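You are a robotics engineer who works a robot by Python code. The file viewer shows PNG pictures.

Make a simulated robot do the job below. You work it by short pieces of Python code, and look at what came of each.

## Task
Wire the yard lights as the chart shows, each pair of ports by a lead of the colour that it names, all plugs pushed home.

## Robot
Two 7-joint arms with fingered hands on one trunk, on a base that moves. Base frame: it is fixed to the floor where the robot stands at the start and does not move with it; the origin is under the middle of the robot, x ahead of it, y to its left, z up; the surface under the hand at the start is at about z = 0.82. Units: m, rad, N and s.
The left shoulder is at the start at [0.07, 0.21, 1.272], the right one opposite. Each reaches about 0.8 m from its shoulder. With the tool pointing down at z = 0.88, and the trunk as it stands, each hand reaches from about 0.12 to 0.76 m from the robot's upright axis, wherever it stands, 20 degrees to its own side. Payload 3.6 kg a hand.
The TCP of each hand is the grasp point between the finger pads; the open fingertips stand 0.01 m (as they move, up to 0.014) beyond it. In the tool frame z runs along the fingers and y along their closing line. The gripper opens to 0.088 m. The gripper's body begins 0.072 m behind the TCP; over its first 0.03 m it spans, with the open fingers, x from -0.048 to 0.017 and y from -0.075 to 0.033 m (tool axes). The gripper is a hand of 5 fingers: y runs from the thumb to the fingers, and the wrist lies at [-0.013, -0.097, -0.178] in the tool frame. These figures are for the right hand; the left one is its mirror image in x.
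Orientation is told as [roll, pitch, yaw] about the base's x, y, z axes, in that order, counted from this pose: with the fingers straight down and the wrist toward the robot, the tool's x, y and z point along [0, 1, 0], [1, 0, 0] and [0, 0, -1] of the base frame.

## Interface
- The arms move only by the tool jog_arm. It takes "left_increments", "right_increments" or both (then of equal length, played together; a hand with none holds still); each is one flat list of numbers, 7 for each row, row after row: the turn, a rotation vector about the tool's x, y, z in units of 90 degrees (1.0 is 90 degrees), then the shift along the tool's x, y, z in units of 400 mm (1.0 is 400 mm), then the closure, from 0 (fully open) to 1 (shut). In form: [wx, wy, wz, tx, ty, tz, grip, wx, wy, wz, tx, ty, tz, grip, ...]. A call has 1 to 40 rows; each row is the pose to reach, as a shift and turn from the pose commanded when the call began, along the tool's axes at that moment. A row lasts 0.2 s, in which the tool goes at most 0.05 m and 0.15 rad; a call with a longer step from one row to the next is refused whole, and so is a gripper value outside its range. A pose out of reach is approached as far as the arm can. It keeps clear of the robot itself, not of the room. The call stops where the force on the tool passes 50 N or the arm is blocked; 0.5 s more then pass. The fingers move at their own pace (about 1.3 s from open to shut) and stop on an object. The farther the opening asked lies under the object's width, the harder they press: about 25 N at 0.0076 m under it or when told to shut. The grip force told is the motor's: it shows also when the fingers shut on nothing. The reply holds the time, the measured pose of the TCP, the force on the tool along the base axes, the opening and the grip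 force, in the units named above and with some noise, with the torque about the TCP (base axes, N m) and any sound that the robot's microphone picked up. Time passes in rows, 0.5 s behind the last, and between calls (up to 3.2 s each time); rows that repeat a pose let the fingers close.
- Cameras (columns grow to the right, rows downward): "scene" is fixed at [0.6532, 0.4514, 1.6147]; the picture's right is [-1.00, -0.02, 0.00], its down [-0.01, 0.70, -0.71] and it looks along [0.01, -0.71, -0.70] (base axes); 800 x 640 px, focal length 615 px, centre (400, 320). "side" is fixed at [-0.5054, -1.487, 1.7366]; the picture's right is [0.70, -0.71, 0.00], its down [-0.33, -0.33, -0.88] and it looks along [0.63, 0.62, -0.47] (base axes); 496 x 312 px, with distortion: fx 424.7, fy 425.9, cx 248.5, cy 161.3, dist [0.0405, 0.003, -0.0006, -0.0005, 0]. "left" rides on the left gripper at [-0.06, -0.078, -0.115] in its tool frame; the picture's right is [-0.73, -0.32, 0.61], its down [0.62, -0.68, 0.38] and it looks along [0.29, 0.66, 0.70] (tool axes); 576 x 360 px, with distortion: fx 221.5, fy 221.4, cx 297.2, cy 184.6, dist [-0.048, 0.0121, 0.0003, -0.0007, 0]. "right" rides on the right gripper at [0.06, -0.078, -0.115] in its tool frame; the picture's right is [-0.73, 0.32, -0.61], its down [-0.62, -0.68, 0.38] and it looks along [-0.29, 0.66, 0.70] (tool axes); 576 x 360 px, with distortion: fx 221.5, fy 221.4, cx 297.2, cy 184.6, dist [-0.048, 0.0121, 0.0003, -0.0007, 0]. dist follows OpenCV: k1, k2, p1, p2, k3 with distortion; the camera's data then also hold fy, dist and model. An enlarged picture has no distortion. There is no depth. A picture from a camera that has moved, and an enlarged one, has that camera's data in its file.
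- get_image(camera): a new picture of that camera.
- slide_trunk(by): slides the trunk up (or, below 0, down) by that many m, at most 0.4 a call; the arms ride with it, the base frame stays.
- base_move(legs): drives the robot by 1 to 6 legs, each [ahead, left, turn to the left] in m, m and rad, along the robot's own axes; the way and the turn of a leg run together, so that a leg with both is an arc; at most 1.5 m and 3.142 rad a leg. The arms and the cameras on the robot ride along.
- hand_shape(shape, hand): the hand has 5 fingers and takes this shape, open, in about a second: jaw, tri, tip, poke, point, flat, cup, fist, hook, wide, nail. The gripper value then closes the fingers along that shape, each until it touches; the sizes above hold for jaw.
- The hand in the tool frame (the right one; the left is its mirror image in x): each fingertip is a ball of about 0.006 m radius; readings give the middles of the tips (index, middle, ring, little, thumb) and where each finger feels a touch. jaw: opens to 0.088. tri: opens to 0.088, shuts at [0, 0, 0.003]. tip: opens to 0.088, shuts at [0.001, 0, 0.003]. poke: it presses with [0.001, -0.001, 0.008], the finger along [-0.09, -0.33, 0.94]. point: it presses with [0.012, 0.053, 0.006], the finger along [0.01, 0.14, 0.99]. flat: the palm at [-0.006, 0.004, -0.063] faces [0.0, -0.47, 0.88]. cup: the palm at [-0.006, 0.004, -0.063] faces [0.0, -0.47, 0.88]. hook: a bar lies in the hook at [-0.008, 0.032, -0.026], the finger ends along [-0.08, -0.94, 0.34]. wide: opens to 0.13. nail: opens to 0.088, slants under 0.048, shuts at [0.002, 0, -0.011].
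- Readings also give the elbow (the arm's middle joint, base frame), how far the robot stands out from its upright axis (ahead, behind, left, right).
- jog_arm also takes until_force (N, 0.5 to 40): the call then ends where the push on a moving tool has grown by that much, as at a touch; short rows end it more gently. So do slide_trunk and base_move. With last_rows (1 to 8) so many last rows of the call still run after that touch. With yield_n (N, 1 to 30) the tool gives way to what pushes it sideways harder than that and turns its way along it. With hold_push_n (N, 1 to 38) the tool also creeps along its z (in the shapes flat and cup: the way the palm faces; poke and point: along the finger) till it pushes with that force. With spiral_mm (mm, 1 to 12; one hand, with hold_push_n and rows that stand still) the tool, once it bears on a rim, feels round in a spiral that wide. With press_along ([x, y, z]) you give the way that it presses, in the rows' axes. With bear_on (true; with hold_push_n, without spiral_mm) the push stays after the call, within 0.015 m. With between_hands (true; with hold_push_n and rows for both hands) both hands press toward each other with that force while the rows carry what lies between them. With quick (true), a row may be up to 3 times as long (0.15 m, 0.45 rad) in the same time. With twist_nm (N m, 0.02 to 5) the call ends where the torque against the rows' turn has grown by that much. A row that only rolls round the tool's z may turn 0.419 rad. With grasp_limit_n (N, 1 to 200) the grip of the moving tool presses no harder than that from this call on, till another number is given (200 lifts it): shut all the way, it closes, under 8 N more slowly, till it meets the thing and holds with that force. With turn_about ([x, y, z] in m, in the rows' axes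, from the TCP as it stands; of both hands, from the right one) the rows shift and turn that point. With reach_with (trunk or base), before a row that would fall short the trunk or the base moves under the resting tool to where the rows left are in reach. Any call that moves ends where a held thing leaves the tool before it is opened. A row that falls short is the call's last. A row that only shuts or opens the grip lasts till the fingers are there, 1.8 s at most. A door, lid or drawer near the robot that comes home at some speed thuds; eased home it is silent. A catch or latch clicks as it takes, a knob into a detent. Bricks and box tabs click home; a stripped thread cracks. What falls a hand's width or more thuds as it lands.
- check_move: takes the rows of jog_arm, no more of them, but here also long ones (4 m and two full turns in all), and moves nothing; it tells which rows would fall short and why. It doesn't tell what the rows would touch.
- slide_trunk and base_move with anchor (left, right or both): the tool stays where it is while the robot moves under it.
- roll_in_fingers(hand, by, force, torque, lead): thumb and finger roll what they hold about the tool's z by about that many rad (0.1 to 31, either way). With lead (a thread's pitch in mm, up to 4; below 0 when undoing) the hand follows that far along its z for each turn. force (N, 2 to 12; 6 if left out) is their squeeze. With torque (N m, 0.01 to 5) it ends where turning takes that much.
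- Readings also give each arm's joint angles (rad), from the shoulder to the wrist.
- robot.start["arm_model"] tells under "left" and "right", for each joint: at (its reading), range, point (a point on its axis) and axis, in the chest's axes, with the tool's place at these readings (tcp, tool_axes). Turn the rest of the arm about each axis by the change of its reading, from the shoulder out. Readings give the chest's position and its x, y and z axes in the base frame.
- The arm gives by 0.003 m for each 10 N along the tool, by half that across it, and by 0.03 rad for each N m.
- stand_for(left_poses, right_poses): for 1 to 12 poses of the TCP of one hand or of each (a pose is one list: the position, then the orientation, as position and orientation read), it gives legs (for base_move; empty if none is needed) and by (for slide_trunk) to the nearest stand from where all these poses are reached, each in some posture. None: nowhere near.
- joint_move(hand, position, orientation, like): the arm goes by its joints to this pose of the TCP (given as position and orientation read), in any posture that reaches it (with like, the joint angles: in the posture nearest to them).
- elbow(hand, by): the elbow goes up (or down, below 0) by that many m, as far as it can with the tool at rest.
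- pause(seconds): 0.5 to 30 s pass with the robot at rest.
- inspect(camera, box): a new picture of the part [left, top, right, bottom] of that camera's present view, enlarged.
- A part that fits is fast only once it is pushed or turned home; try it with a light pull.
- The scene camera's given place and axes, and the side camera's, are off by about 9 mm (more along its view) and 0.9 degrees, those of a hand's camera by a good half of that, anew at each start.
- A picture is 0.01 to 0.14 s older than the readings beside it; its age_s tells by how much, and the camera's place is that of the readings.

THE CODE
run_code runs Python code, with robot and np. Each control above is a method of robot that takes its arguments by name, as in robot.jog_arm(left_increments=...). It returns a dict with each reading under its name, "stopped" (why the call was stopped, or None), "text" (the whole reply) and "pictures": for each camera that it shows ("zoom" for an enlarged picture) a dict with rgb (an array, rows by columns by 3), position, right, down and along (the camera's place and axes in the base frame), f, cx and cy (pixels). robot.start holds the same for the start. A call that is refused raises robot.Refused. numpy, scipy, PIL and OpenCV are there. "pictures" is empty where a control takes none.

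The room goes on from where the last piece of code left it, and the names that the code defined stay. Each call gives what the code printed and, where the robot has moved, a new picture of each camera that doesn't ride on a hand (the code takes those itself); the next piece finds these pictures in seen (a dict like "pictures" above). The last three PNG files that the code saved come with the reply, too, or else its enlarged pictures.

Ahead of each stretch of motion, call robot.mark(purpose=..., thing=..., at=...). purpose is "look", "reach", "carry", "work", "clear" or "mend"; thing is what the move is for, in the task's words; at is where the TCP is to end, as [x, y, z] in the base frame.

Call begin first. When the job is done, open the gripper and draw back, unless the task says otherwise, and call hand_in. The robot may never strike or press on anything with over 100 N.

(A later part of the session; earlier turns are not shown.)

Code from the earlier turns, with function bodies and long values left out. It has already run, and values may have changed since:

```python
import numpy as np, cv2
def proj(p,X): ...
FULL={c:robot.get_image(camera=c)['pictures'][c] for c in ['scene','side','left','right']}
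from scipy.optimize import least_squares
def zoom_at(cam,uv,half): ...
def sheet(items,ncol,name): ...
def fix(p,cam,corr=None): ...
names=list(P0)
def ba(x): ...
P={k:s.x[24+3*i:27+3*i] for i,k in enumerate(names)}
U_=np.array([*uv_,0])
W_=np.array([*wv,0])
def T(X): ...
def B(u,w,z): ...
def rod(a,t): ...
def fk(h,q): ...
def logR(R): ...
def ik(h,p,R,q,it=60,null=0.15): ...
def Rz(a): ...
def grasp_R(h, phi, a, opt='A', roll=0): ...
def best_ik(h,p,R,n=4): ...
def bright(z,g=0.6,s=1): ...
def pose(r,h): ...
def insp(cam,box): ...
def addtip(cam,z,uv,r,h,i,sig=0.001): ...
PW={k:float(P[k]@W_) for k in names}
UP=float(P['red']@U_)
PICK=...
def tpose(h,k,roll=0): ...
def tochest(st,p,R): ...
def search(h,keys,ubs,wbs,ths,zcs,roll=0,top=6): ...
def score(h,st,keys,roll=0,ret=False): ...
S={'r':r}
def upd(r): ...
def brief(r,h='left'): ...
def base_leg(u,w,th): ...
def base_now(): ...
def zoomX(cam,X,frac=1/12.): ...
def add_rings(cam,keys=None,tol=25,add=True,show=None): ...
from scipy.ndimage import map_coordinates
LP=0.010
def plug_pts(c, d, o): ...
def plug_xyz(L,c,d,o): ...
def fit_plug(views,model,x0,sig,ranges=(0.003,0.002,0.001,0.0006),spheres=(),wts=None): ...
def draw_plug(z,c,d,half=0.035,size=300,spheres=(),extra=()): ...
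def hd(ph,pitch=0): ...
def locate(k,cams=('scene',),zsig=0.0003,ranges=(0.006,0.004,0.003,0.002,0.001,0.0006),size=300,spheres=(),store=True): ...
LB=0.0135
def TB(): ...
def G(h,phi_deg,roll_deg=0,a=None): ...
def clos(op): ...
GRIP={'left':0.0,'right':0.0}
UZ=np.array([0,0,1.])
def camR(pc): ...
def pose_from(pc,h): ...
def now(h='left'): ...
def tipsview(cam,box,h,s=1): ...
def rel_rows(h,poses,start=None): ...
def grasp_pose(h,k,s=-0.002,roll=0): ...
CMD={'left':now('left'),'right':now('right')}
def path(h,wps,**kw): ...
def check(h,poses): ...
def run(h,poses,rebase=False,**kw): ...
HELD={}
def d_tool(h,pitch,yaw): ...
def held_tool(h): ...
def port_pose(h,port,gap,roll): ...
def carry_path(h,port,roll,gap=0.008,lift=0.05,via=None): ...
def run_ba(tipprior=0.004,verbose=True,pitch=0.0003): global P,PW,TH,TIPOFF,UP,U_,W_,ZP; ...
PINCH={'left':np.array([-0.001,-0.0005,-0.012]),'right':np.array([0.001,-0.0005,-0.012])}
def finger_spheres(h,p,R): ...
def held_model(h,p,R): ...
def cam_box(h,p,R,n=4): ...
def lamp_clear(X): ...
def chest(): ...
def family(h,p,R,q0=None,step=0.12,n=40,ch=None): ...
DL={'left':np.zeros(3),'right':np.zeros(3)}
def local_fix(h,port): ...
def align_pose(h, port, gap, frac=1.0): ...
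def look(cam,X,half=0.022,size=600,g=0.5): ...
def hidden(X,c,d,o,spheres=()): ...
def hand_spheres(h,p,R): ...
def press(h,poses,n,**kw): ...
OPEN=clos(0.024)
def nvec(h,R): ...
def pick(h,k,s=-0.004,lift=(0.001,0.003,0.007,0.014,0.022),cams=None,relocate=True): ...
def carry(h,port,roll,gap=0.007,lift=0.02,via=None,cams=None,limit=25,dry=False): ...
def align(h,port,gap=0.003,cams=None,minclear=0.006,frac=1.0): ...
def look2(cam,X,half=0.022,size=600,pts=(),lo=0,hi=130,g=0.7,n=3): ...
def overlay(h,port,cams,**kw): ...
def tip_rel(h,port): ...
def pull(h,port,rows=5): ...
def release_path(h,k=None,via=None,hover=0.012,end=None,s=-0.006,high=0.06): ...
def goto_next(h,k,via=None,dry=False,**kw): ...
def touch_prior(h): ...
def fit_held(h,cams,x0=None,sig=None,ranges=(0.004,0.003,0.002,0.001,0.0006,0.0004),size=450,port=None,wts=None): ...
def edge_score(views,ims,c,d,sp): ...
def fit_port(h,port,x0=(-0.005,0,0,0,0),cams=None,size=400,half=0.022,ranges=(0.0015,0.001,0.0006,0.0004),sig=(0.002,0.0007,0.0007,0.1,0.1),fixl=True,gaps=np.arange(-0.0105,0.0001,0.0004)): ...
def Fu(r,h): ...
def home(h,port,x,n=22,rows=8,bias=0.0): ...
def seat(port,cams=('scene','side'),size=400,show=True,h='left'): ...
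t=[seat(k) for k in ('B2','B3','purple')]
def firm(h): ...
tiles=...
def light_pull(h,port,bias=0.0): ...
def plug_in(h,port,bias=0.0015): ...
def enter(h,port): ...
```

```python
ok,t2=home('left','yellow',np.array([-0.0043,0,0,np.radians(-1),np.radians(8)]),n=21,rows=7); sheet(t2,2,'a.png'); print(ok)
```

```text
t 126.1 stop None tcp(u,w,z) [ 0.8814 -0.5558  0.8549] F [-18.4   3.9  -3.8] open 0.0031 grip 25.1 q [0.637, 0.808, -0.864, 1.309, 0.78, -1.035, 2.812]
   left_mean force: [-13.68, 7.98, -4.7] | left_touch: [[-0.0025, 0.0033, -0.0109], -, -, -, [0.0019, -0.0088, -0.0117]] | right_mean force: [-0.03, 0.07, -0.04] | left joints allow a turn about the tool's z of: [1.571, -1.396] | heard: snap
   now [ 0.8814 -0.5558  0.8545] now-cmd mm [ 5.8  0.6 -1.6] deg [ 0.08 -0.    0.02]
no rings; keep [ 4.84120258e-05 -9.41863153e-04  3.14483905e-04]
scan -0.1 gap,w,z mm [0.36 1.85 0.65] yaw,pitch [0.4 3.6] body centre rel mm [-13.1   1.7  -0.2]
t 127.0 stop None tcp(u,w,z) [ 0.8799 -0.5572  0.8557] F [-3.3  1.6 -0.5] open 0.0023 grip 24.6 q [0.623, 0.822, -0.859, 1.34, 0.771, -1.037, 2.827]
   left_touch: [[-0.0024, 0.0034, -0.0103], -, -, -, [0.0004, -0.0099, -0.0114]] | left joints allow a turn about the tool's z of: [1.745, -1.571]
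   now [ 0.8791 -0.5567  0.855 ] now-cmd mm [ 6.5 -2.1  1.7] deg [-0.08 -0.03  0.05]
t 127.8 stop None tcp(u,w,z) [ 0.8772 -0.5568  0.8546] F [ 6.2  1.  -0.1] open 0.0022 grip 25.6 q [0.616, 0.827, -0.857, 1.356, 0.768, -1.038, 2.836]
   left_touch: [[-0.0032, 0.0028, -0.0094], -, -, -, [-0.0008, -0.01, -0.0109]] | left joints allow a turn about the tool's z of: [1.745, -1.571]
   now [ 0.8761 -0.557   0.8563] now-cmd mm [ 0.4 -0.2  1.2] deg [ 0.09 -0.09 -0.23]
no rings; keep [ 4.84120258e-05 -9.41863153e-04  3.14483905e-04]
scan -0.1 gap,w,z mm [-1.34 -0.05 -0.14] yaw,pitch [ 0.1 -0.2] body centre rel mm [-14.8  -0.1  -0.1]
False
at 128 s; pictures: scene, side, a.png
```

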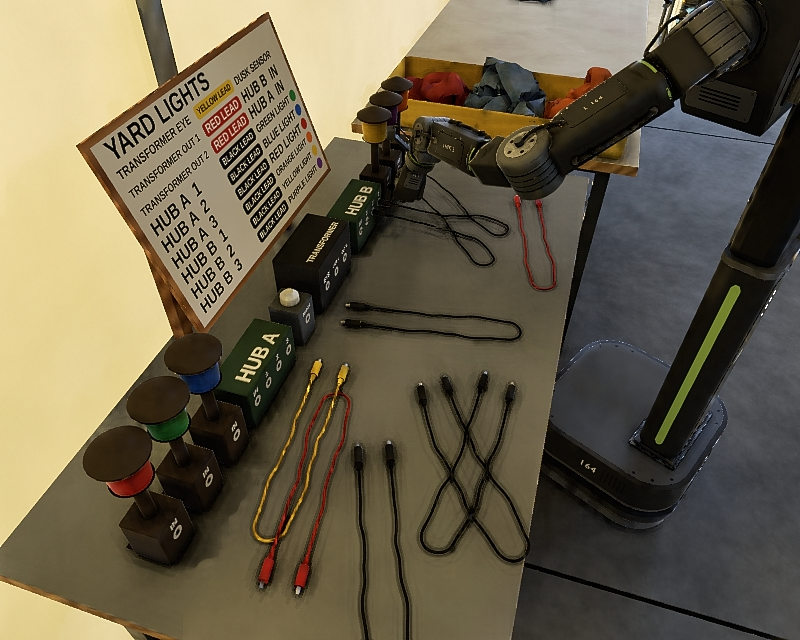

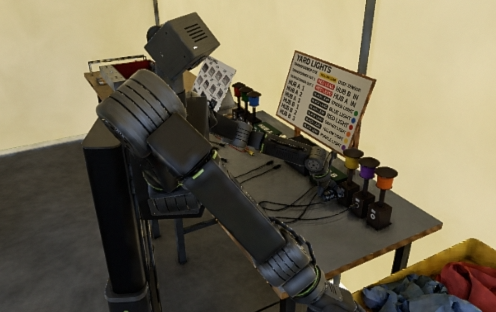

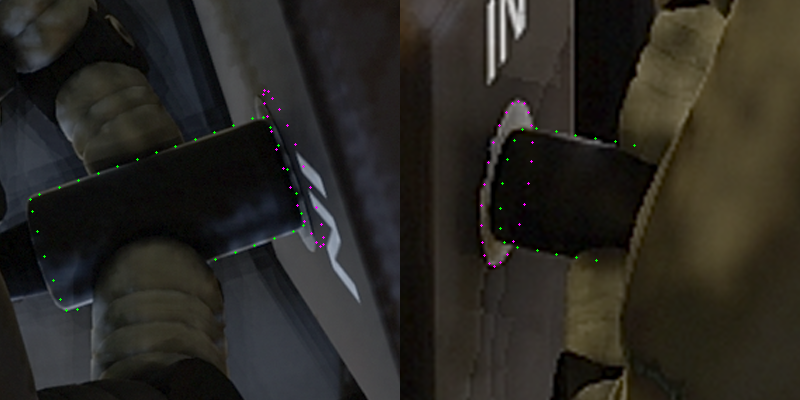

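```python
RR=0.009
def local_fix(h,port):
    near=[k for k in names if abs(PW[k]-PW[port])<0.1]
    f=robot.get_image(camera=h)['pictures'][h]; FULL[h]=f; H,W=f['rgb'].shape[:2]; ff=fix(f,h); V=[]
    for k in near:
        d=(P[k]-ff['position'])@ff['along']; uv=proj(ff,P[k])
        if d<0.03 or not(10<uv[0]<W-10 and 10<uv[1]<H-10): continue
        z=fix(zoom_at(h,uv,H/12),h); g=cv2.GaussianBlur(np.asarray(z['rgb']).astype(np.float32).min(2),(0,0),1.0); V.append((k,z,g,z['f']/d))
    an=np.linspace(0,2*np.pi,48,endpoint=False); E=np.cos(an)[:,None]*W_+np.sin(an)[:,None]*UZ
    dl=DL[h].copy(); d0=dl.copy(); used={}
    for rg in (0.003,0.002,0.001,0.0005):
        data=[]
        for k,z,g,ppm in V:
            X=P[k]+RR*E-dl; q=proj(z,X); t=np.roll(q,-1,0)-np.roll(q,1,0); t/=np.linalg.norm(t,axis=1)[:,None]; n=np.stack([-t[:,1],t[:,0]],1); n*=np.sign(((q-q.mean(0))*n).sum(1))[:,None]
            ss=np.arange(-rg*ppm,rg*ppm+.01,0.25); smp=lambda o:map_coordinates(g,[q[:,1:2]+(ss+o)*n[:,1:2],q[:,0:1]+(ss+o)*n[:,0:1]],order=1,mode='nearest')
            a,b=smp(-2.0),smp(2.0); gr=(a-b)/(a+b+20)*np.exp(-0.5*(ss/(rg*ppm*1.5))**2); j=gr.argmax(1); gm=gr.max(1); ok=gm>0.2
            used[k]=int(ok.sum())
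            if ok.sum()>=8: data.append((k,z,ok,q[ok]+ss[j[ok]][:,None]*n[ok],n[ok],ppm))
        if not data: print('no rings'); return
        def fn(x):
            return np.concatenate([(x-d0)/0.0015]+[((proj(z,(P[k]+RR*E-x)[ok])-tg)*n).sum(1)/ppm/(max(0.0002,rg/5))*(1 if k==port else 0.6) for k,z,ok,tg,n,ppm in data])
        s=least_squares(fn,dl,x_scale=0.001,loss='cauchy'); dl=s.x
    DL[h]=dl; print('rings',used,'DL mm',(T(dl)*1000).round(1),'res',np.median(np.abs(s.fun[3:])).round(2))
def light_pull(h,port,bias=0.0):
    F=-Fu(S['r'],h); back=float(np.clip(F/2.1,3,9))*0.001; p,R=CMD[h]
    f=np.array(S['r'][h+'_wrist_force'],float); lat=f-U_*(f@U_); lat=np.clip(lat*0.0003,-0.0015,0.0015)
    robot.mark(purpose='work',thing='light pull on the plug in '+port,at=list(p-0.004*U_))
    r=run(h,[(p-d*back*U_+d*lat,R,1.0) for d in (0.5,0.9,1,1)],rebase=True)
    F=Fu(r,h)
    if F<2.0:
        back=float(np.clip((3.0-F)/2.7,0.4,3.5))*0.001; p,R=CMD[h]
        r=run(h,[(p-d*back*U_,R,1.0) for d in (0.7,1,1)],rebase=True)
    x,t2=fit_port(h,port,x0=(-0.0005,0,0,0,0))
    return x[0]>-0.0012,t2
x,t2=fit_port('left','yellow',x0=(-0.0005,0,0,0,0))
for k in ('K4a','K4b'): t2+=locate(k,('scene',),zsig=0.0001,size=400)
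sheet(t2,4,'a.png')
via=[(B(0.77,-0.45,0.93),G('left',0,-10),OPEN)]
goto_next('left','K4b',via=via,dry=True)
```

```text
rings {'B3': 25, 'yellow': 29, 'purple': 23} DL mm [ 0.   0.6 -1.7] res 0.72
scan -0.9 gap,w,z mm [-1.1   2.33  1.2 ] yaw,pitch [0.3 0.1] body centre rel mm [-14.6   2.2   1.2]
K4a ('scene',) [ 0.825  -0.1427  0.8278] 9.3
K4b ('scene',) [ 0.8335 -0.1898  0.8278] 9.4
17 left hand would fall short: row 7, 8, 9, 10, 11 (row 7: joint 6, 7 at its end (1 is at the shoulder); short by 0.025 m and 0.14 rad; another posture of the arm reaches the last pose; with reach_with the robot looks for a place from which the rows are in reach)
left fingertips at the last pose, as now bent (base frame): [[0.746, -0.408, 0.836], [0.714, -0.411, 0.865], [0.7, -0.411, 0.862], [0.689, -0.41, 0.861], [0.74, -0.426, 0.837]] lamp clearance [17. 36. 65. 84. 97.] 17
at 128 s; pictures: scene, side, a.png
```

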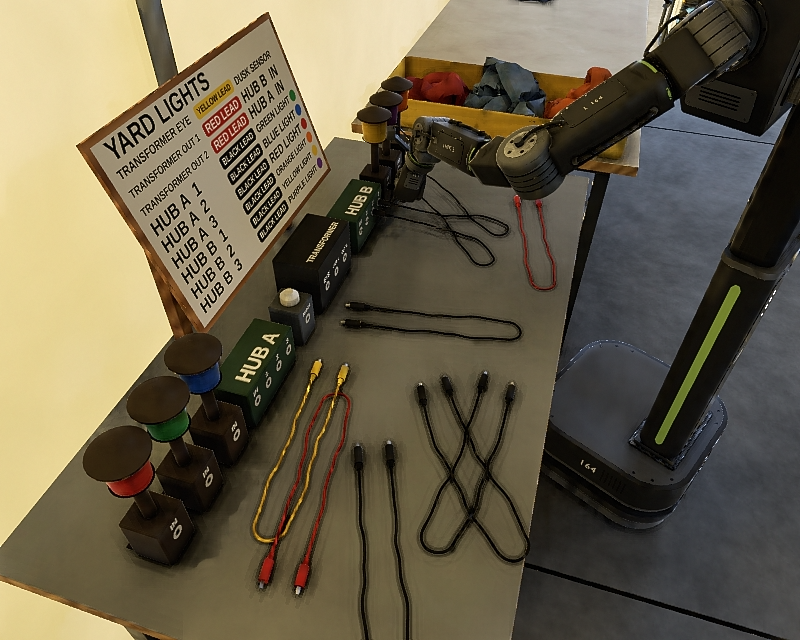

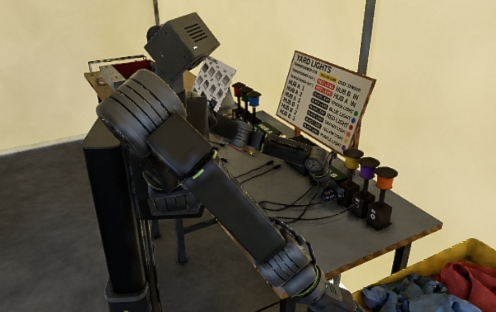

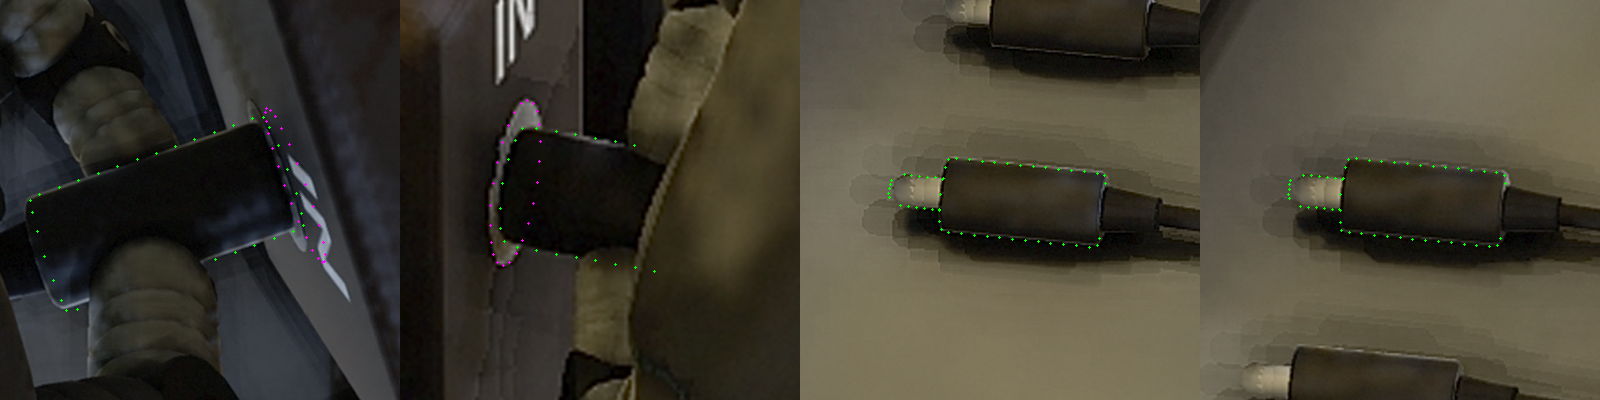

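```python
def local_fix(h,port,occ=None):
    near=[k for k in names if abs(PW[k]-PW[port])<0.1]
    f=robot.get_image(camera=h)['pictures'][h]; FULL[h]=f; H,W=f['rgb'].shape[:2]; ff=fix(f,h); V=[]
    an=np.linspace(0,2*np.pi,48,endpoint=False); E=np.cos(an)[:,None]*W_+np.sin(an)[:,None]*UZ
    pn,Rn=now(h); inport=(pn+Rn@PINCH[h])@U_>UP-0.027
    for k in near:
        d=(P[k]-ff['position'])@ff['along']; uv=proj(ff,P[k])
        if d<0.03 or not(10<uv[0]<W-10 and 10<uv[1]<H-10): continue
        z=fix(zoom_at(h,uv,H/12),h); g=cv2.GaussianBlur(np.asarray(z['rgb']).astype(np.float32).min(2),(0,0),0.8)
        vis=np.ones(48,bool)
        if k in DONE or (k==port and inport): vis=np.abs(np.cos(an))>0.72
        V.append((k,z,g,z['f']/d,vis))
    smp=lambda g,q:map_coordinates(g,[q[...,1],q[...,0]],order=1,mode='nearest')
    grid=np.array([a*U_+b*W_+0.0008*UZ for a in np.arange(-0.003,0.00301,0.00025) for b in np.arange(-0.0035,0.00351,0.0003)]); sc=np.zeros(len(grid))
    for k,z,g,ppm,vis in V:
        a=smp(g,proj(z,P[k]+0.0079*E[vis][None]-grid[:,None])); b=smp(g,proj(z,P[k]+0.0104*E[vis][None]-grid[:,None]))
        sc+=np.clip((a-b)/(a+b+20),-0.3,0.3).sum(1)*(1 if k==port else 0.7)
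    dl=grid[sc.argmax()].copy(); d0=dl.copy(); used={}
    for rg in (0.0007,0.0004):
        data=[]
        for k,z,g,ppm,vis in V:
            X=P[k]+RR*E-dl; q=proj(z,X); t=np.roll(q,-1,0)-np.roll(q,1,0); t/=np.linalg.norm(t,axis=1)[:,None]; n=np.stack([-t[:,1],t[:,0]],1); n*=np.sign(((q-q.mean(0))*n).sum(1))[:,None]
            ss=np.arange(-rg*ppm,rg*ppm+.01,0.25); s2=lambda o:smp(g,q[:,None,:]+(ss+o)[None,:,None]*n[:,None,:])
            a,b=s2(-1.5),s2(1.5); gr=(a-b)/(a+b+20); j=gr.argmax(1); ok=(gr.max(1)>0.12)&vis; used[k]=int(ok.sum())
            if ok.sum()>=6: data.append((k,z,ok,q[ok]+ss[j[ok]][:,None]*n[ok],n[ok],ppm))
        if not data: print('no rings'); return
        def fn(x):
            return np.concatenate([(x-d0)/0.0005]+[((proj(z,(P[k]+RR*E-x)[ok])-tg)*n).sum(1)/ppm/0.0002*(1 if k==port else 0.6) for k,z,ok,tg,n,ppm in data])
        s=least_squares(fn,dl,x_scale=0.001,loss='cauchy'); dl=s.x
    DL[h]=dl; print('rings',used,'DL mm',(T(dl)*1000).round(1),'res',np.median(np.abs(s.fun[3:])).round(2))
DONE={'B3','purple','B2'}
x,t2=fit_port('left','yellow',x0=(-0.0005,0,0,0,0)); sheet(t2,2,'a.png')
for via in ([(B(0.79,-0.35,0.925),G('left',0,-40),OPEN),(B(0.81,-0.22,0.905),G('left',5,-20),OPEN)],[(B(0.78,-0.35,0.925),G('left',-15,-25),OPEN)]):
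    goto_next('left','K4b',via=via,dry=True)
pg,Rg=grasp_pose('left','K4b',s=-0.006)
for q,mg,el in family('left',pg,Rg,S['r']['left_joint angles'])[::2]: print(q.round(2),round(mg,2),el.round(2))
```

```text
rings {'B3': 20, 'yellow': 17, 'purple': 16} DL mm [ 1.5 -0.6  0.2] res 0.2
scan -0.5 gap,w,z mm [-0.4   0.33  0.05] yaw,pitch [0.9 1.5] body centre rel mm [-13.9   0.1  -0.3]
17 every row is in reach lamp clearance [ 14.  34.  65.  98. 131.] 14
16 every row is in reach lamp clearance [ 14.  33.  63.  92. 120.] 14
[ 0.6   1.19 -1.34  1.17  0.49 -1.06  2.98] 0.02 [ 0.15  0.49 -0.11]
[ 0.36  1.14 -0.96  1.17  0.38 -1.11  2.87] 0.13 [ 0.14  0.48 -0.13]
[ 0.17  1.05 -0.58  1.17  0.25 -1.15  2.73] 0.27 [ 0.12  0.47 -0.16]
[ 0.05  0.9  -0.23  1.17  0.07 -1.18  2.54] 0.24 [ 0.11  0.45 -0.19]
[ 0.03  0.71  0.09  1.17 -0.14 -1.17  2.32] 0.25 [ 0.1   0.41 -0.23]
[ 0.09  0.51  0.37  1.17 -0.36 -1.12  2.1 ] 0.3 [ 0.12  0.37 -0.26]
[ 0.2   0.33  0.66  1.17 -0.57 -1.02  1.87] 0.4 [ 0.15  0.33 -0.27]
[ 0.36  0.19  0.94  1.17 -0.77 -0.88  1.66] 0.53 [ 0.19  0.29 -0.27]
[ 0.54  0.09  1.24  1.17 -0.95 -0.72  1.47] 0.49 [ 0.23  0.27 -0.25]
[ 0.74  0.06  1.55  1.17 -1.11 -0.54  1.28] 0.46 [ 0.27  0.26 -0.22]
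[ 0.94  0.08  1.85  1.17 -1.24 -0.34  1.09] 0.48 [ 0.31  0.26 -0.18]
[ 1.12  0.16  2.13  1.17 -1.3  -0.15  0.84] 0.44 [ 0.33  0.28 -0.14]
[ 1.19  0.21  2.26  1.17 -1.09 -0.06  0.49] 0.31 [ 0.33  0.3  -0.13]
[ 1.21  0.23  2.29  1.17 -0.78 -0.03  0.14] 0.27 [ 0.34  0.3  -0.12]
[ 1.22  0.24  2.31  1.17 -0.45 -0.03 -0.21] 0.26 [ 0.34  0.3  -0.12]
[ 1.23  0.24  2.32  1.17 -0.11 -0.02 -0.56] 0.24 [ 0.34  0.31 -0.12]
[ 1.23  0.25  2.33  1.17  0.22 -0.02 -0.9 ] 0.23 [ 0.34  0.31 -0.12]
[ 1.24  0.26  2.35  1.17  0.55 -0.03 -1.25] 0.22 [ 0.34  0.31 -0.11]
[ 1.25  0.27  2.37  1.17  0.88 -0.04 -1.6 ] 0.2 [ 0.34  0.31 -0.11]
[ 1.28  0.29  2.42  1.17  1.18 -0.07 -1.96] 0.15 [ 0.34  0.32 -0.1 ]
[ 1.31  1.08 -2.48  1.17 -2.35  0.86  0.16] 0.08 [ 0.22  0.47 -0.06]
[ 1.1   1.16 -2.1   1.17 -2.46  0.95  0.04] 0.4 [ 0.19  0.48 -0.08]
[ 0.86  1.19 -1.72  1.17 -2.56  1.01 -0.06] 0.31 [ 0.17  0.49 -0.1 ]
[ 0.61  1.19 -1.34  1.17 -2.65  1.06 -0.16] 0.21 [ 0.15  0.49 -0.11]
[ 0.37  1.14 -0.96  1.17 -2.76  1.11 -0.27] 0.11 [ 0.14  0.48 -0.13]
at 128 s; pictures: scene, side, a.png
```

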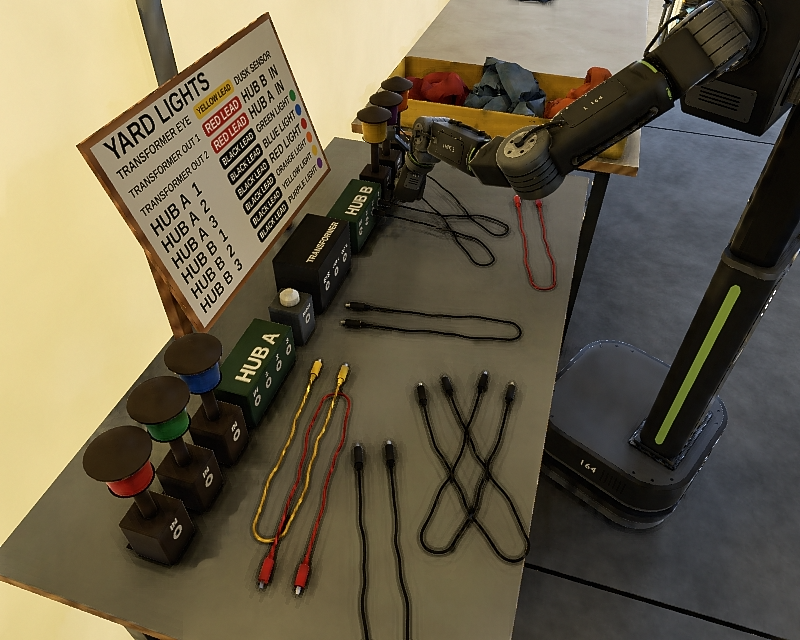

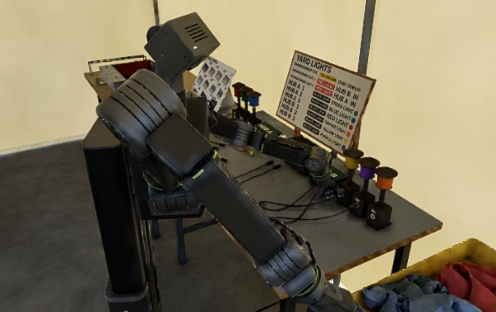

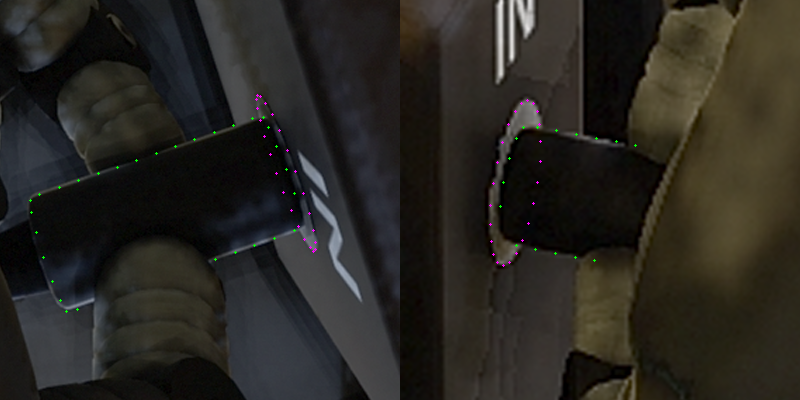

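```python
DONE.add('yellow')
via=[(B(0.785,-0.35,0.93),G('left',-10,-28),OPEN)]
t0_=goto_next('left','K4b',via=via)
if t0_:
    tiles=pick('left','K4b',s=-0.006)
    if tiles:
        firm('left'); sheet(t0_+tiles,2,'a.png')
        via=[(B(0.80,-0.30,0.885),G('left',0,-25))]
        carry('left','B1',-40,via=via,lift=0.03,dry=True)
```

```text
16 every row is in reach lamp clearance [ 14.  33.  63.  92. 120.] 14
t 133.4 stop None tcp(u,w,z) [ 0.8312 -0.1908  0.8286] F [-0.   0.1 -0.6] open 0.0236 grip 0.0 q [0.279, 1.171, -0.84, 1.241, 0.372, -1.133, 2.85]
   left joints allow a turn about the tool's z of: [1.745, -1.396]
   now [ 0.8303 -0.1912  0.8299] now-cmd mm [-2.8 -1.8 -0.3] deg [-0.32 -0.37 -0.32]
K4b ('left',) [ 0.833  -0.1899  0.8275] 10.1
K4b ('left',) [ 0.833  -0.1899  0.8275] 10.1
off [2.8 1.8 0. ]
t 135.2 stop stopped in row 6 (left hand): the force on the tool changed by as much as was asked; the commanded pose now lies on the row's line, as far along as the tool got tcp(u,w,z) [ 0.8348 -0.1893  0.8175] F [-0.5  0.6  2.5] open 0.0243 grip 0.0 q [0.304, 1.121, -0.836, 1.157, 0.358, -1.112, 2.826]
   left_touch: [-, [0.0103, 0.0, -0.0212], -, -, -] | left joints allow a turn about the tool's z of: [1.745, -1.571] | stopped in row 6 (left hand): the force on the tool changed by as much as was asked; the commanded pose now lies on the row's line, as far along as the tool got
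   now [ 0.8338 -0.1888  0.8185] now-cmd mm [-1.5 -1.2  4.3] deg [-0.43 -0.26 -0.01]
touch height 0.3
t 136.7 stop None tcp(u,w,z) [ 0.8364 -0.1894  0.8157] F [-0.5 -0.8  2. ] open 0.0104 grip 7.0 q [0.305, 1.114, -0.836, 1.147, 0.356, -1.108, 2.822]
   left_mean force: [-1.0, 0.57, 2.76] | left_touch: [[-0.0041, 0.0026, -0.0105], [0.0071, 0.0012, -0.0219], -, -, [-0.0002, -0.0129, -0.0095]] | right_mean force: [-0.29, 0.24, -0.23] | left joints allow a turn about the tool's z of: [1.745, -1.571]
   now [ 0.8352 -0.1873  0.8174] now-cmd mm [1.3 1.5 0.2] deg [-0.03  0.06 -0.19]
t 138.2 stop None tcp(u,w,z) [ 0.835  -0.1886  0.8378] F [-0.7  0.8  0.5] open 0.0071 grip 3.1 q [0.288, 1.175, -0.817, 1.236, 0.386, -1.15, 2.826]
   left_touch: [[-0.0033, 0.004, -0.01], -, -, -, [-0.0025, -0.0091, -0.0112]] | left joints allow a turn about the tool's z of: [1.92, -1.222]
   now [ 0.8337 -0.1883  0.8381] now-cmd mm [-0.1  0.6 -1.1] deg [ 0.12  0.06 -0.1 ]
[[-0.0029, 0.0069, -0.0104], [0.0066, -0.0031, -0.0463], [0.0208, -0.0059, -0.0517], [0.0296, -0.0056, -0.0562], [-0.0019, -0.0137, -0.0123]]
touch prior [-2.6  1.  -5.8]
held s,y,n mm [ 1.6 -2.4  2.2] pitch,yaw [2.1 2.5] tip [ 0.8549 -0.1858  0.849 ] dir [ 0.976  0.215 -0.034]
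13 every row is in reach lamp clearance 122
at 138 s; pictures: scene, side, a.png
```

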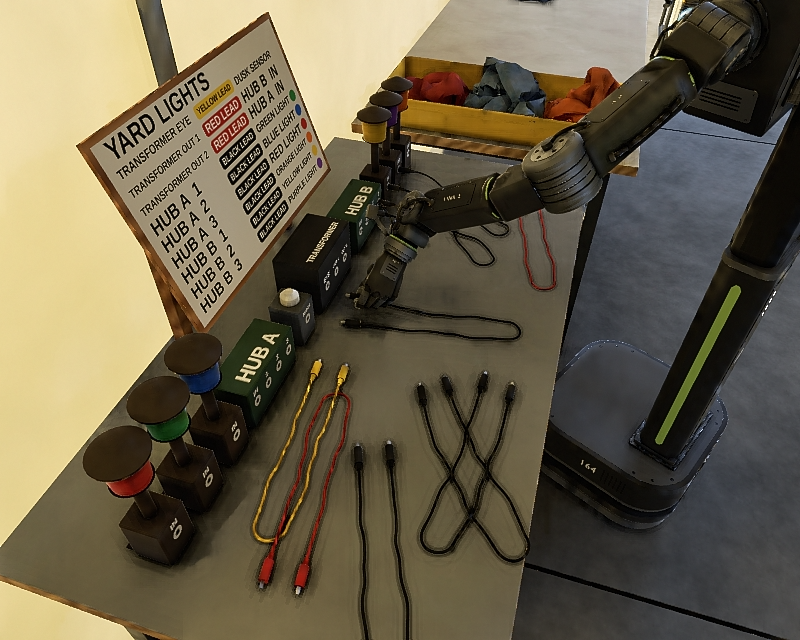

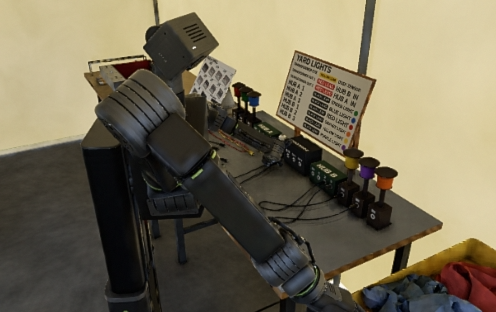

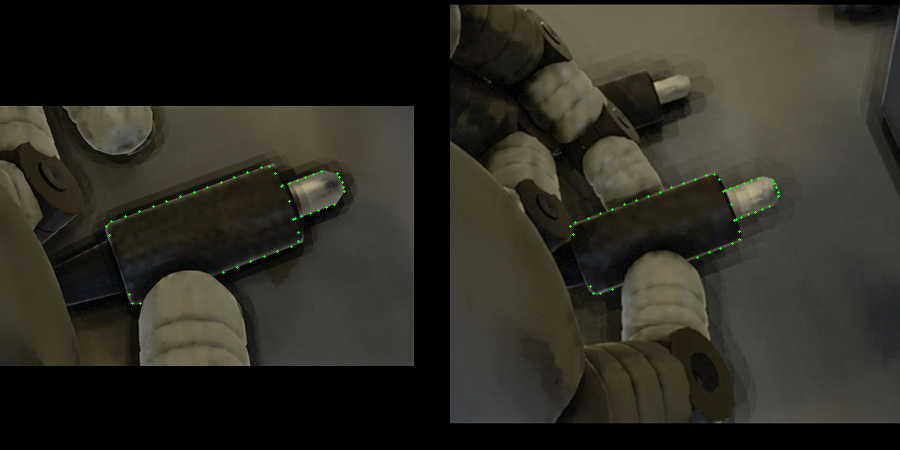

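```python
def firm(h): x=HELD[h]; HELD[h]=np.array([x[0]+0.0005,x[1]-0.0005,x[2]+0.0005,np.radians(-4.5),np.radians(-2)])
HELD['left']=np.array([0.0016,-0.0024,0.0017,0,0]); firm('left')
tiles=carry('left','B1',-40,via=via,lift=0.03)
if tiles: sheet(tiles,2,'a.png')
```

```text
13 every row is in reach lamp clearance 118
t 141.6 stop None tcp(u,w,z) [ 0.8616 -0.4133  0.8549] F [ 0.2 -0.5  0. ] open 0.005 grip 11.4 q [0.4, 1.087, -0.721, 1.421, 0.873, -0.984, 2.656]
   left_touch: [[-0.0024, 0.0042, -0.0095], -, -, -, [-0.0027, -0.0087, -0.0111]] | left joints allow a turn about the tool's z of: [1.571, -1.396]
   now [ 0.8608 -0.4133  0.8549] now-cmd mm [ 0.5 -0.  -0.7] deg [ 0.24 -0.09  0.03]
[-0.0029, 0.0069, -0.0104] [-0.0033, -0.0134, -0.0115]
rings {'BIN': 48, 'B1': 48, 'B2': 19, 'B3': 17} DL mm [-0.3 -0.9  0.4] res 0.1
touch prior [-2.2  0.6 -2.8]
held s,y,n mm [ 1.8 -2.7  2.9] pitch,yaw [-3.9 -1.8] tip ('rel mm', array([-7.2, -0.4, -0.1])) dir [ 1.    -0.004 -0.009]
at 142 s; pictures: scene, side, a.png
```

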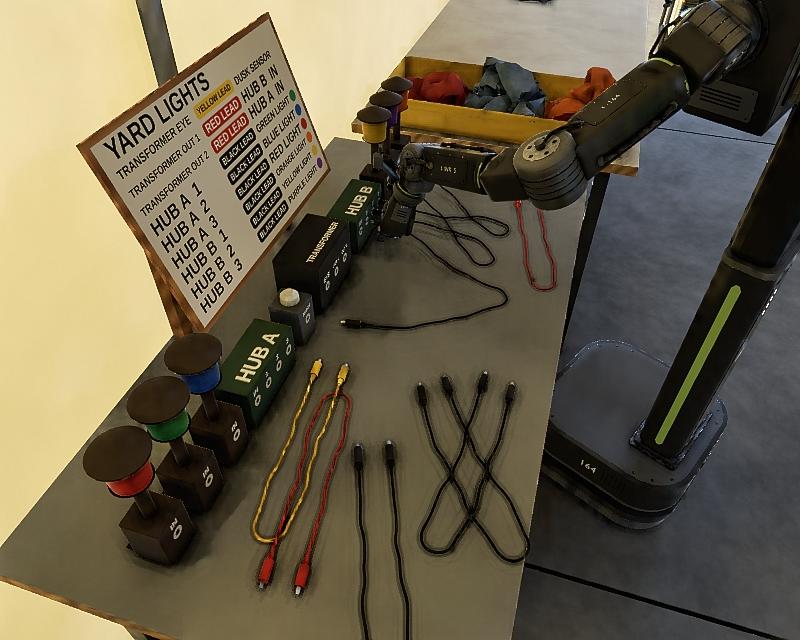

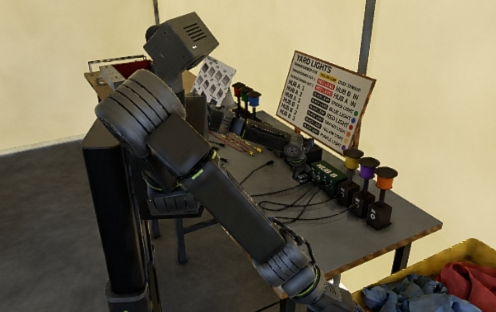

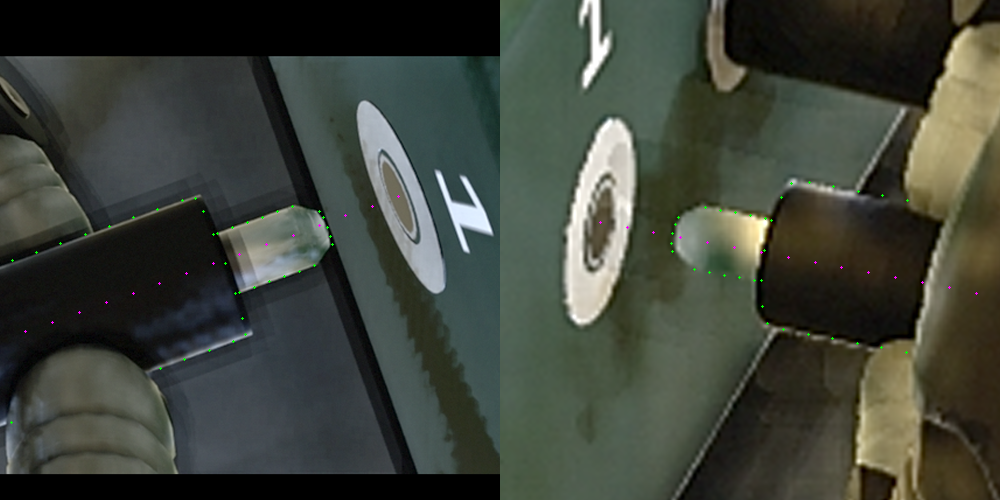

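```python
def enter(h,port):
    t,d=tip_rel(h,port); p,R=CMD[h]; corr=-t[1]*W_-t[2]*UZ; straight=0.6*0.026*(d[1]*W_+d[2]*UZ); gap=-t[0]
    ps=[(p+corr+0.0005*U_,R,1.0)]
    for dep in np.arange(-gap+0.003,0.0105,0.0025):
        ps.append((p+corr+(dep+gap)*U_+straight*np.clip((dep-0.003)/0.004,0,1)+0.001*UZ*np.clip((dep+gap)/0.01,0,1),R,1.0))
    robot.mark(purpose='work',thing='push the plug into '+port,at=list(p+corr+(gap+LP)*U_))
    r=run(h,ps+[ps[-1]],until_force=4.5,rebase=True)
    return fit_port(h,port,x0=(-0.006,0,0,0,0),sig=(0.003,0.002,0.002,0.1,0.1),ranges=(0.002,0.0015,0.001,0.0006,0.0004))
ok=plug_in('left','B1',bias=0.002)
if ok: DONE.add('B1'); sheet(locate('K4a',('scene',),zsig=0.0001,size=400),1,'b.png')
```

```text
t 143.6 stop stopped in row 8 (left hand): the force on the tool changed by as much as was asked; the commanded pose now lies on the row's line, as far along as the tool got tcp(u,w,z) [ 0.8718 -0.4123  0.8527] F [-0.9  0.1 -0.3] open 0.0056 grip 19.2 q [0.433, 1.054, -0.719, 1.36, 0.88, -0.988, 2.611]
   left_touch: [[-0.0031, 0.0042, -0.0108], -, -, -, [-0.0023, -0.0085, -0.0118]] | left joints allow a turn about the tool's z of: [1.396, -1.222] | stopped in row 8 (left hand): the force on the tool changed by as much as was asked; the commanded pose now lies on the row's line, as far along as the tool got
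   now [ 0.871  -0.4127  0.8534] now-cmd mm [-4.8  0.3 -3.1] deg [ 0.25 -0.16  0.01]
rings {'BIN': 48, 'B1': 22, 'B2': 20, 'B3': 17} DL mm [ 0.8 -1.1  0.9] res 0.11
scan -6.1 gap,w,z mm [-5.99 -0.12 -0.35] yaw,pitch [-0.6  1.7] body centre rel mm [-19.5   0.1  -0.9]
t 145.6 stop None tcp(u,w,z) [ 0.8812 -0.4137  0.8549] F [-13.9   1.8  -3.5] open 0.0046 grip 25.3 q [0.471, 1.023, -0.719, 1.3, 0.887, -1.002, 2.567]
   left_mean force: [-10.47, 5.51, -2.79] | left_touch: [[-0.0028, 0.0049, -0.0107], -, -, -, [-0.0003, -0.0084, -0.0122]] | right_mean force: [0.13, 0.08, 0.08] | left joints allow a turn about the tool's z of: [1.396, -1.047] | heard: snap
   now [ 0.8802 -0.4134  0.8549] now-cmd mm [ 9.1  0.8 -0.5] deg [0.01 0.28 0.13]
rings {'BIN': 47, 'B1': 21, 'B2': 21, 'B3': 19} DL mm [ 0.4 -0.3  0.9] res 0.15
scan -0.1 gap,w,z mm [-0.22  0.29 -0.21] yaw,pitch [-1.2  2.7] body centre rel mm [-13.7   0.6  -0.9]
t 146.4 stop None tcp(u,w,z) [ 0.8804 -0.4129  0.8547] F [-3.8  1.8 -1.6] open 0.0046 grip 25.3 q [0.457, 1.035, -0.716, 1.321, 0.883, -0.998, 2.58]
   left_touch: [[-0.0028, 0.0043, -0.0116], -, -, -, [-0.0013, -0.008, -0.0115]] | left joints allow a turn about the tool's z of: [1.396, -1.222]
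   now [ 0.8792 -0.4127  0.8539] now-cmd mm [5.7 0.2 0.1] deg [ 0.03 -0.07 -0.04]
t 147.5 stop None tcp(u,w,z) [ 0.8777 -0.4118  0.8542] F [ 0.1  2.2 -1.9] open 0.004 grip 13.0 q [0.45, 1.04, -0.714, 1.333, 0.883, -0.998, 2.587]
   left_touch: [[-0.0035, 0.0046, -0.0099], -, -, -, [-0.0023, -0.0074, -0.0107]] | left joints allow a turn about the tool's z of: [1.396, -1.222]
   now [ 0.8783 -0.4127  0.8554] now-cmd mm [1.6 0.  1.4] deg [-0.02 -0.13 -0.05]
rings {'BIN': 48, 'B1': 21, 'B2': 22, 'B3': 17} DL mm [-0.4 -0.9  0.6] res 0.12
scan -0.1 gap,w,z mm [-0.42  0.28  0.39] yaw,pitch [-0.2  4.1] body centre rel mm [-13.9   0.3  -0.6]
OK
K4a ('scene',) [ 0.8251 -0.1426  0.8278] 9.9
at 147 s; pictures: scene, side, a.png, b.png
```

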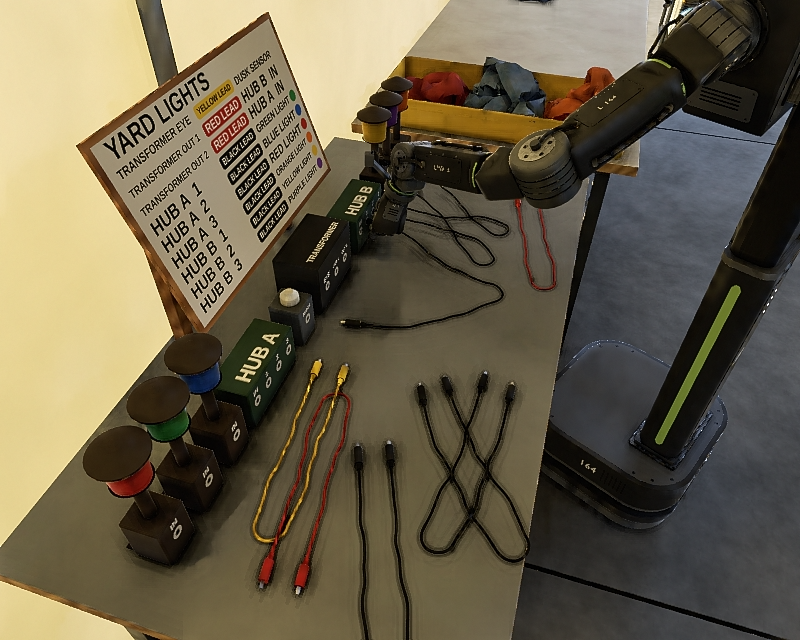

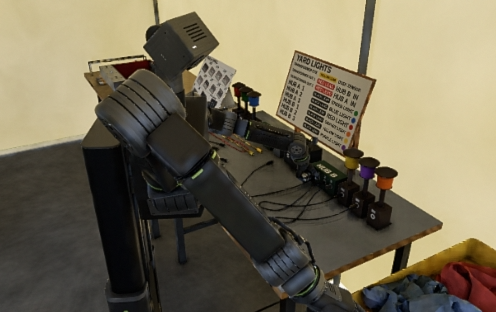

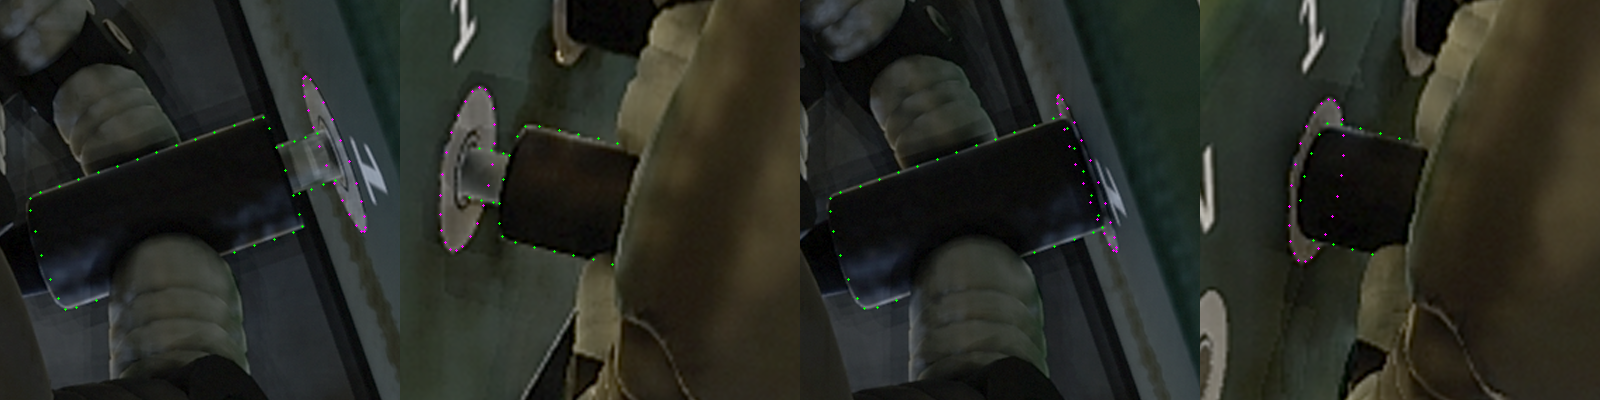

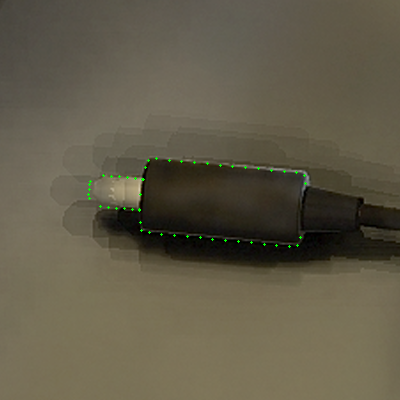

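```python
def release_path(h,k=None,via=None,hover=0.012,end=None,s=-0.006,high=0.06):
    p,R=CMD[h]; n=nvec(h,R); g0=GRIP[h]; F=Fu(S['r'],h); ps=[]
    if F<1.8 and g0>0.9: ps=[(p-float(np.clip((3-F)/2.4,0.5,1.8))*0.001*U_,R,1.0)]*2
    ps+=[(p,R,OPEN)]*2
    GRIP[h]=OPEN
    wps=[(p+0.012*n-0.024*U_,R,OPEN),(p+0.025*n+0.02*UZ-0.055*U_,R,OPEN)]+(via or [])
    if k:
        pg,Rg=grasp_pose(h,k,s=s); pg[2]+=0.8288-PICK[k][3]
        wps+=[(pg+high*UZ,Rg,OPEN),(pg+hover*UZ,Rg,OPEN)]
    else: wps+=end
    ps+=path(h,wps,start=(ps[-1][0],R)); GRIP[h]=g0
    return ps+[ps[-1]]
via=[(B(0.795,-0.27,0.915),G('left',0,-22),OPEN)]
t0_=goto_next('left','K4a',via=via,s=-0.007)
if t0_:
    t1=seat('B1',cams=('scene',),size=450)
    tiles=pick('left','K4a',s=-0.007)
    if tiles:
        firm('left'); sheet(t0_+tiles+t1,3,'a.png')
        via=[(B(0.78,-0.30,0.92),G('left',-8,-28)),(B(0.77,-0.62,0.925),G('left',-8,-45))]
        carry('left','orange',-45,via=via,lift=0.04,dry=True)
        for ro in (-20,-45): print(ro,lamp_clear(cam_box('left',*port_pose('left','orange',-LP-0.003,ro))))
```

```text
15 every row is in reach lamp clearance [118. 118. 118. 130. 154.] 118
t 150.8 stop None tcp(u,w,z) [ 0.8238 -0.1426  0.8299] F [-0.5 -0.8  0. ] open 0.0234 grip 0.1 q [0.202, 1.203, -0.778, 1.148, 0.407, -1.018, 2.796]
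   left joints allow a turn about the tool's z of: [1.396, -1.396]
   now [ 0.8234 -0.1419  0.8308] now-cmd mm [-0.3  0.4  0.6] deg [-0.13  0.17 -0.33]
K4a ('left',) [ 0.824  -0.1423  0.8275] 10.2
B1 gap,w,z mm [-0.86 -0.01 -0.02] yaw,pitch [-1.8 -1.9]
K4a ('left',) [ 0.824  -0.1424  0.8275] 10.3
off [ 0.3 -0.4  0. ]
t 153.0 stop stopped in row 8 (left hand): the force on the tool changed by as much as was asked; the commanded pose now lies on the row's line, as far along as the tool got tcp(u,w,z) [ 0.8224 -0.1439  0.817 ] F [-0.4 -0.   0.6] open 0.0243 grip 0.0 q [0.209, 1.162, -0.78, 1.105, 0.382, -1.011, 2.8]
   left_touch: [-, [0.0099, 0.0001, -0.02], -, -, -] | left joints allow a turn about the tool's z of: [1.396, -1.222] | stopped in row 8 (left hand): the force on the tool changed by as much as was asked; the commanded pose now lies on the row's line, as far along as the tool got
   now [ 0.8213 -0.144   0.8174] now-cmd mm [-1.7 -1.6  3.2] deg [-0.12  0.36 -0.09]
touch height -0.8
t 154.3 stop None tcp(u,w,z) [ 0.8217 -0.1436  0.8169] F [-0.4  1.   3.2] open 0.0093 grip 6.3 q [0.211, 1.157, -0.78, 1.096, 0.38, -1.004, 2.798]
   left_mean force: [-0.17, -0.24, 3.24] | left_touch: [[-0.0022, 0.006, -0.0099], [0.0067, 0.0122, -0.0222], -, -, [-0.0007, -0.011, -0.01]] | right_mean force: [-0.17, -0.22, 0.22] | left joints allow a turn about the tool's z of: [1.396, -1.222]
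   now [ 0.8218 -0.1425  0.8166] now-cmd mm [0.5 1.5 0.4] deg [ 0.01 -0.13 -0.03]
t 155.9 stop None tcp(u,w,z) [ 0.8218 -0.1433  0.8383] F [-0.5  0.3  0.3] open 0.0082 grip 2.7 q [0.183, 1.223, -0.761, 1.187, 0.417, -1.044, 2.805]
   left_touch: [[-0.0028, 0.0044, -0.0105], -, -, -, [-0.002, -0.0075, -0.0112]] | left joints allow a turn about the tool's z of: [1.571, -1.396]
   now [ 0.8202 -0.1429  0.8377] now-cmd mm [-1.   1.1 -0.5] deg [-0.   -0.15 -0.14]
[[-0.0024, 0.0088, -0.0097], [0.008, -0.0035, -0.0463], [0.0212, -0.0052, -0.0513], [0.0298, -0.0059, -0.0564], [-0.0025, -0.0128, -0.0111]]
touch prior [-1.5  0.9 -5.1]
held s,y,n mm [ 5.7 -1.5  2.3] pitch,yaw [-1.6  0.3] tip [ 0.8456 -0.1399  0.8502] dir [0.984 0.178 0.024]
24 every row is in reach lamp clearance 7
-20 0.008717677265796482
-45 0.0077195241973402225
at 156 s; pictures: scene, side, a.png
```

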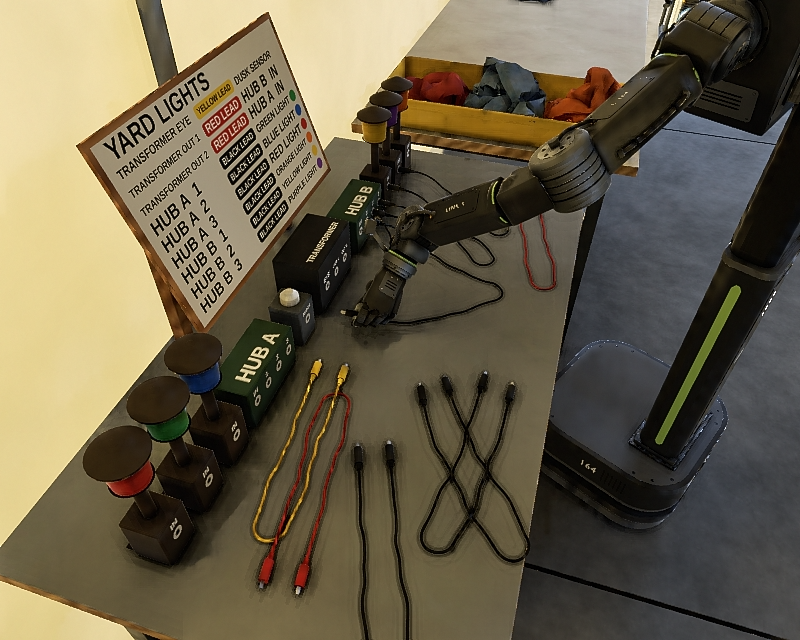

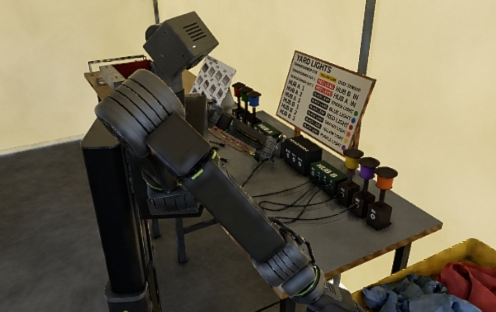

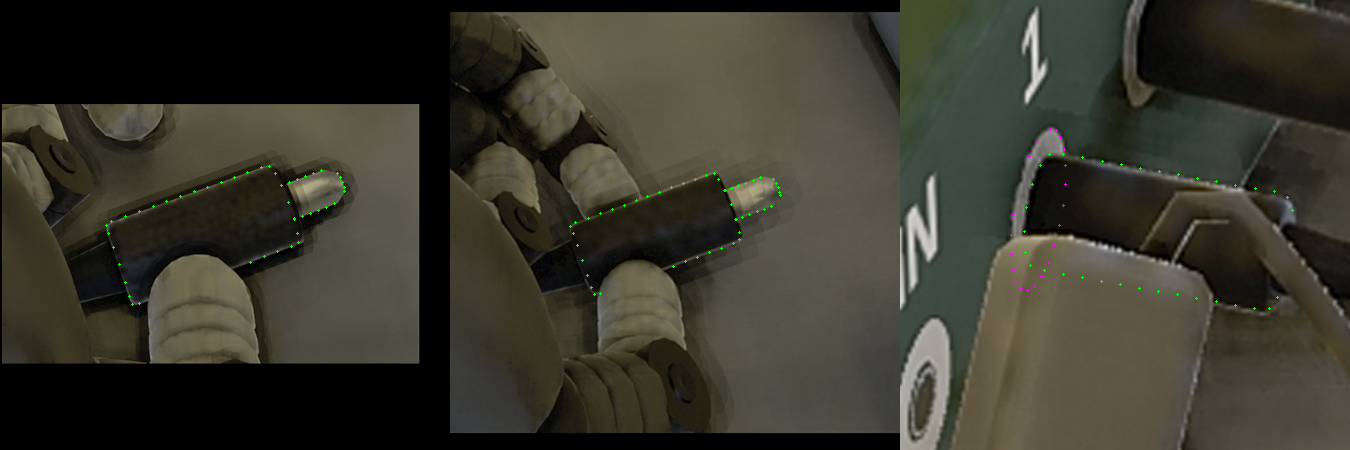

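```python
def best_roll(h,port,rng):
    c=[lamp_clear(cam_box(h,*port_pose(h,port,-LP-0.003,ro))) for ro in rng]; print(dict(zip(rng,np.round(np.array(c)*1000).tolist()))); return rng[int(np.argmax(c))]
HELD['left'][3]=np.radians(-3.5)
ro=best_roll('left','orange',list(range(-54,-38,2)))
tiles=carry('left','orange',ro,via=via,lift=0.04)
if tiles: sheet(tiles,2,'a.png')
```

```text
{-54: 3.0, -52: 3.0, -50: 6.0, -48: 10.0, -46: 11.0, -44: 8.0, -42: 6.0, -40: 4.0}
24 every row is in reach lamp clearance 10
t 161.6 stop None tcp(u,w,z) [ 0.858  -0.7185  0.8573] F [-0.6 -0.5  0.4] open 0.0036 grip 11.4 q [0.702, 0.374, -0.777, 1.164, 0.436, -1.239, 2.906]
   left_touch: [[-0.0049, 0.0048, -0.0094], -, -, -, [-0.0016, -0.0077, -0.01]] | left joints allow a turn about the tool's z of: [2.269, -0.873]
   now [ 0.8572 -0.7185  0.8576] now-cmd mm [0.8 0.8 1.2] deg [ 0.07 -0.46 -0.16]
[-0.0057, 0.0072, -0.0088] [-0.0011, -0.0118, -0.0109]
rings {'purple': 20, 'orange': 48} DL mm [ 0.3 -0.9  1.2] res 0.19
touch prior [ -1.5   0.4 -13.9]
held s,y,n mm [ 6.5 -2.2  3.2] pitch,yaw [ 1.3 -9.6] tip ('rel mm', array([-6.1, -4.6,  4.2])) dir [ 0.987 -0.154  0.045]
at 162 s; pictures: scene, side, a.png
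```

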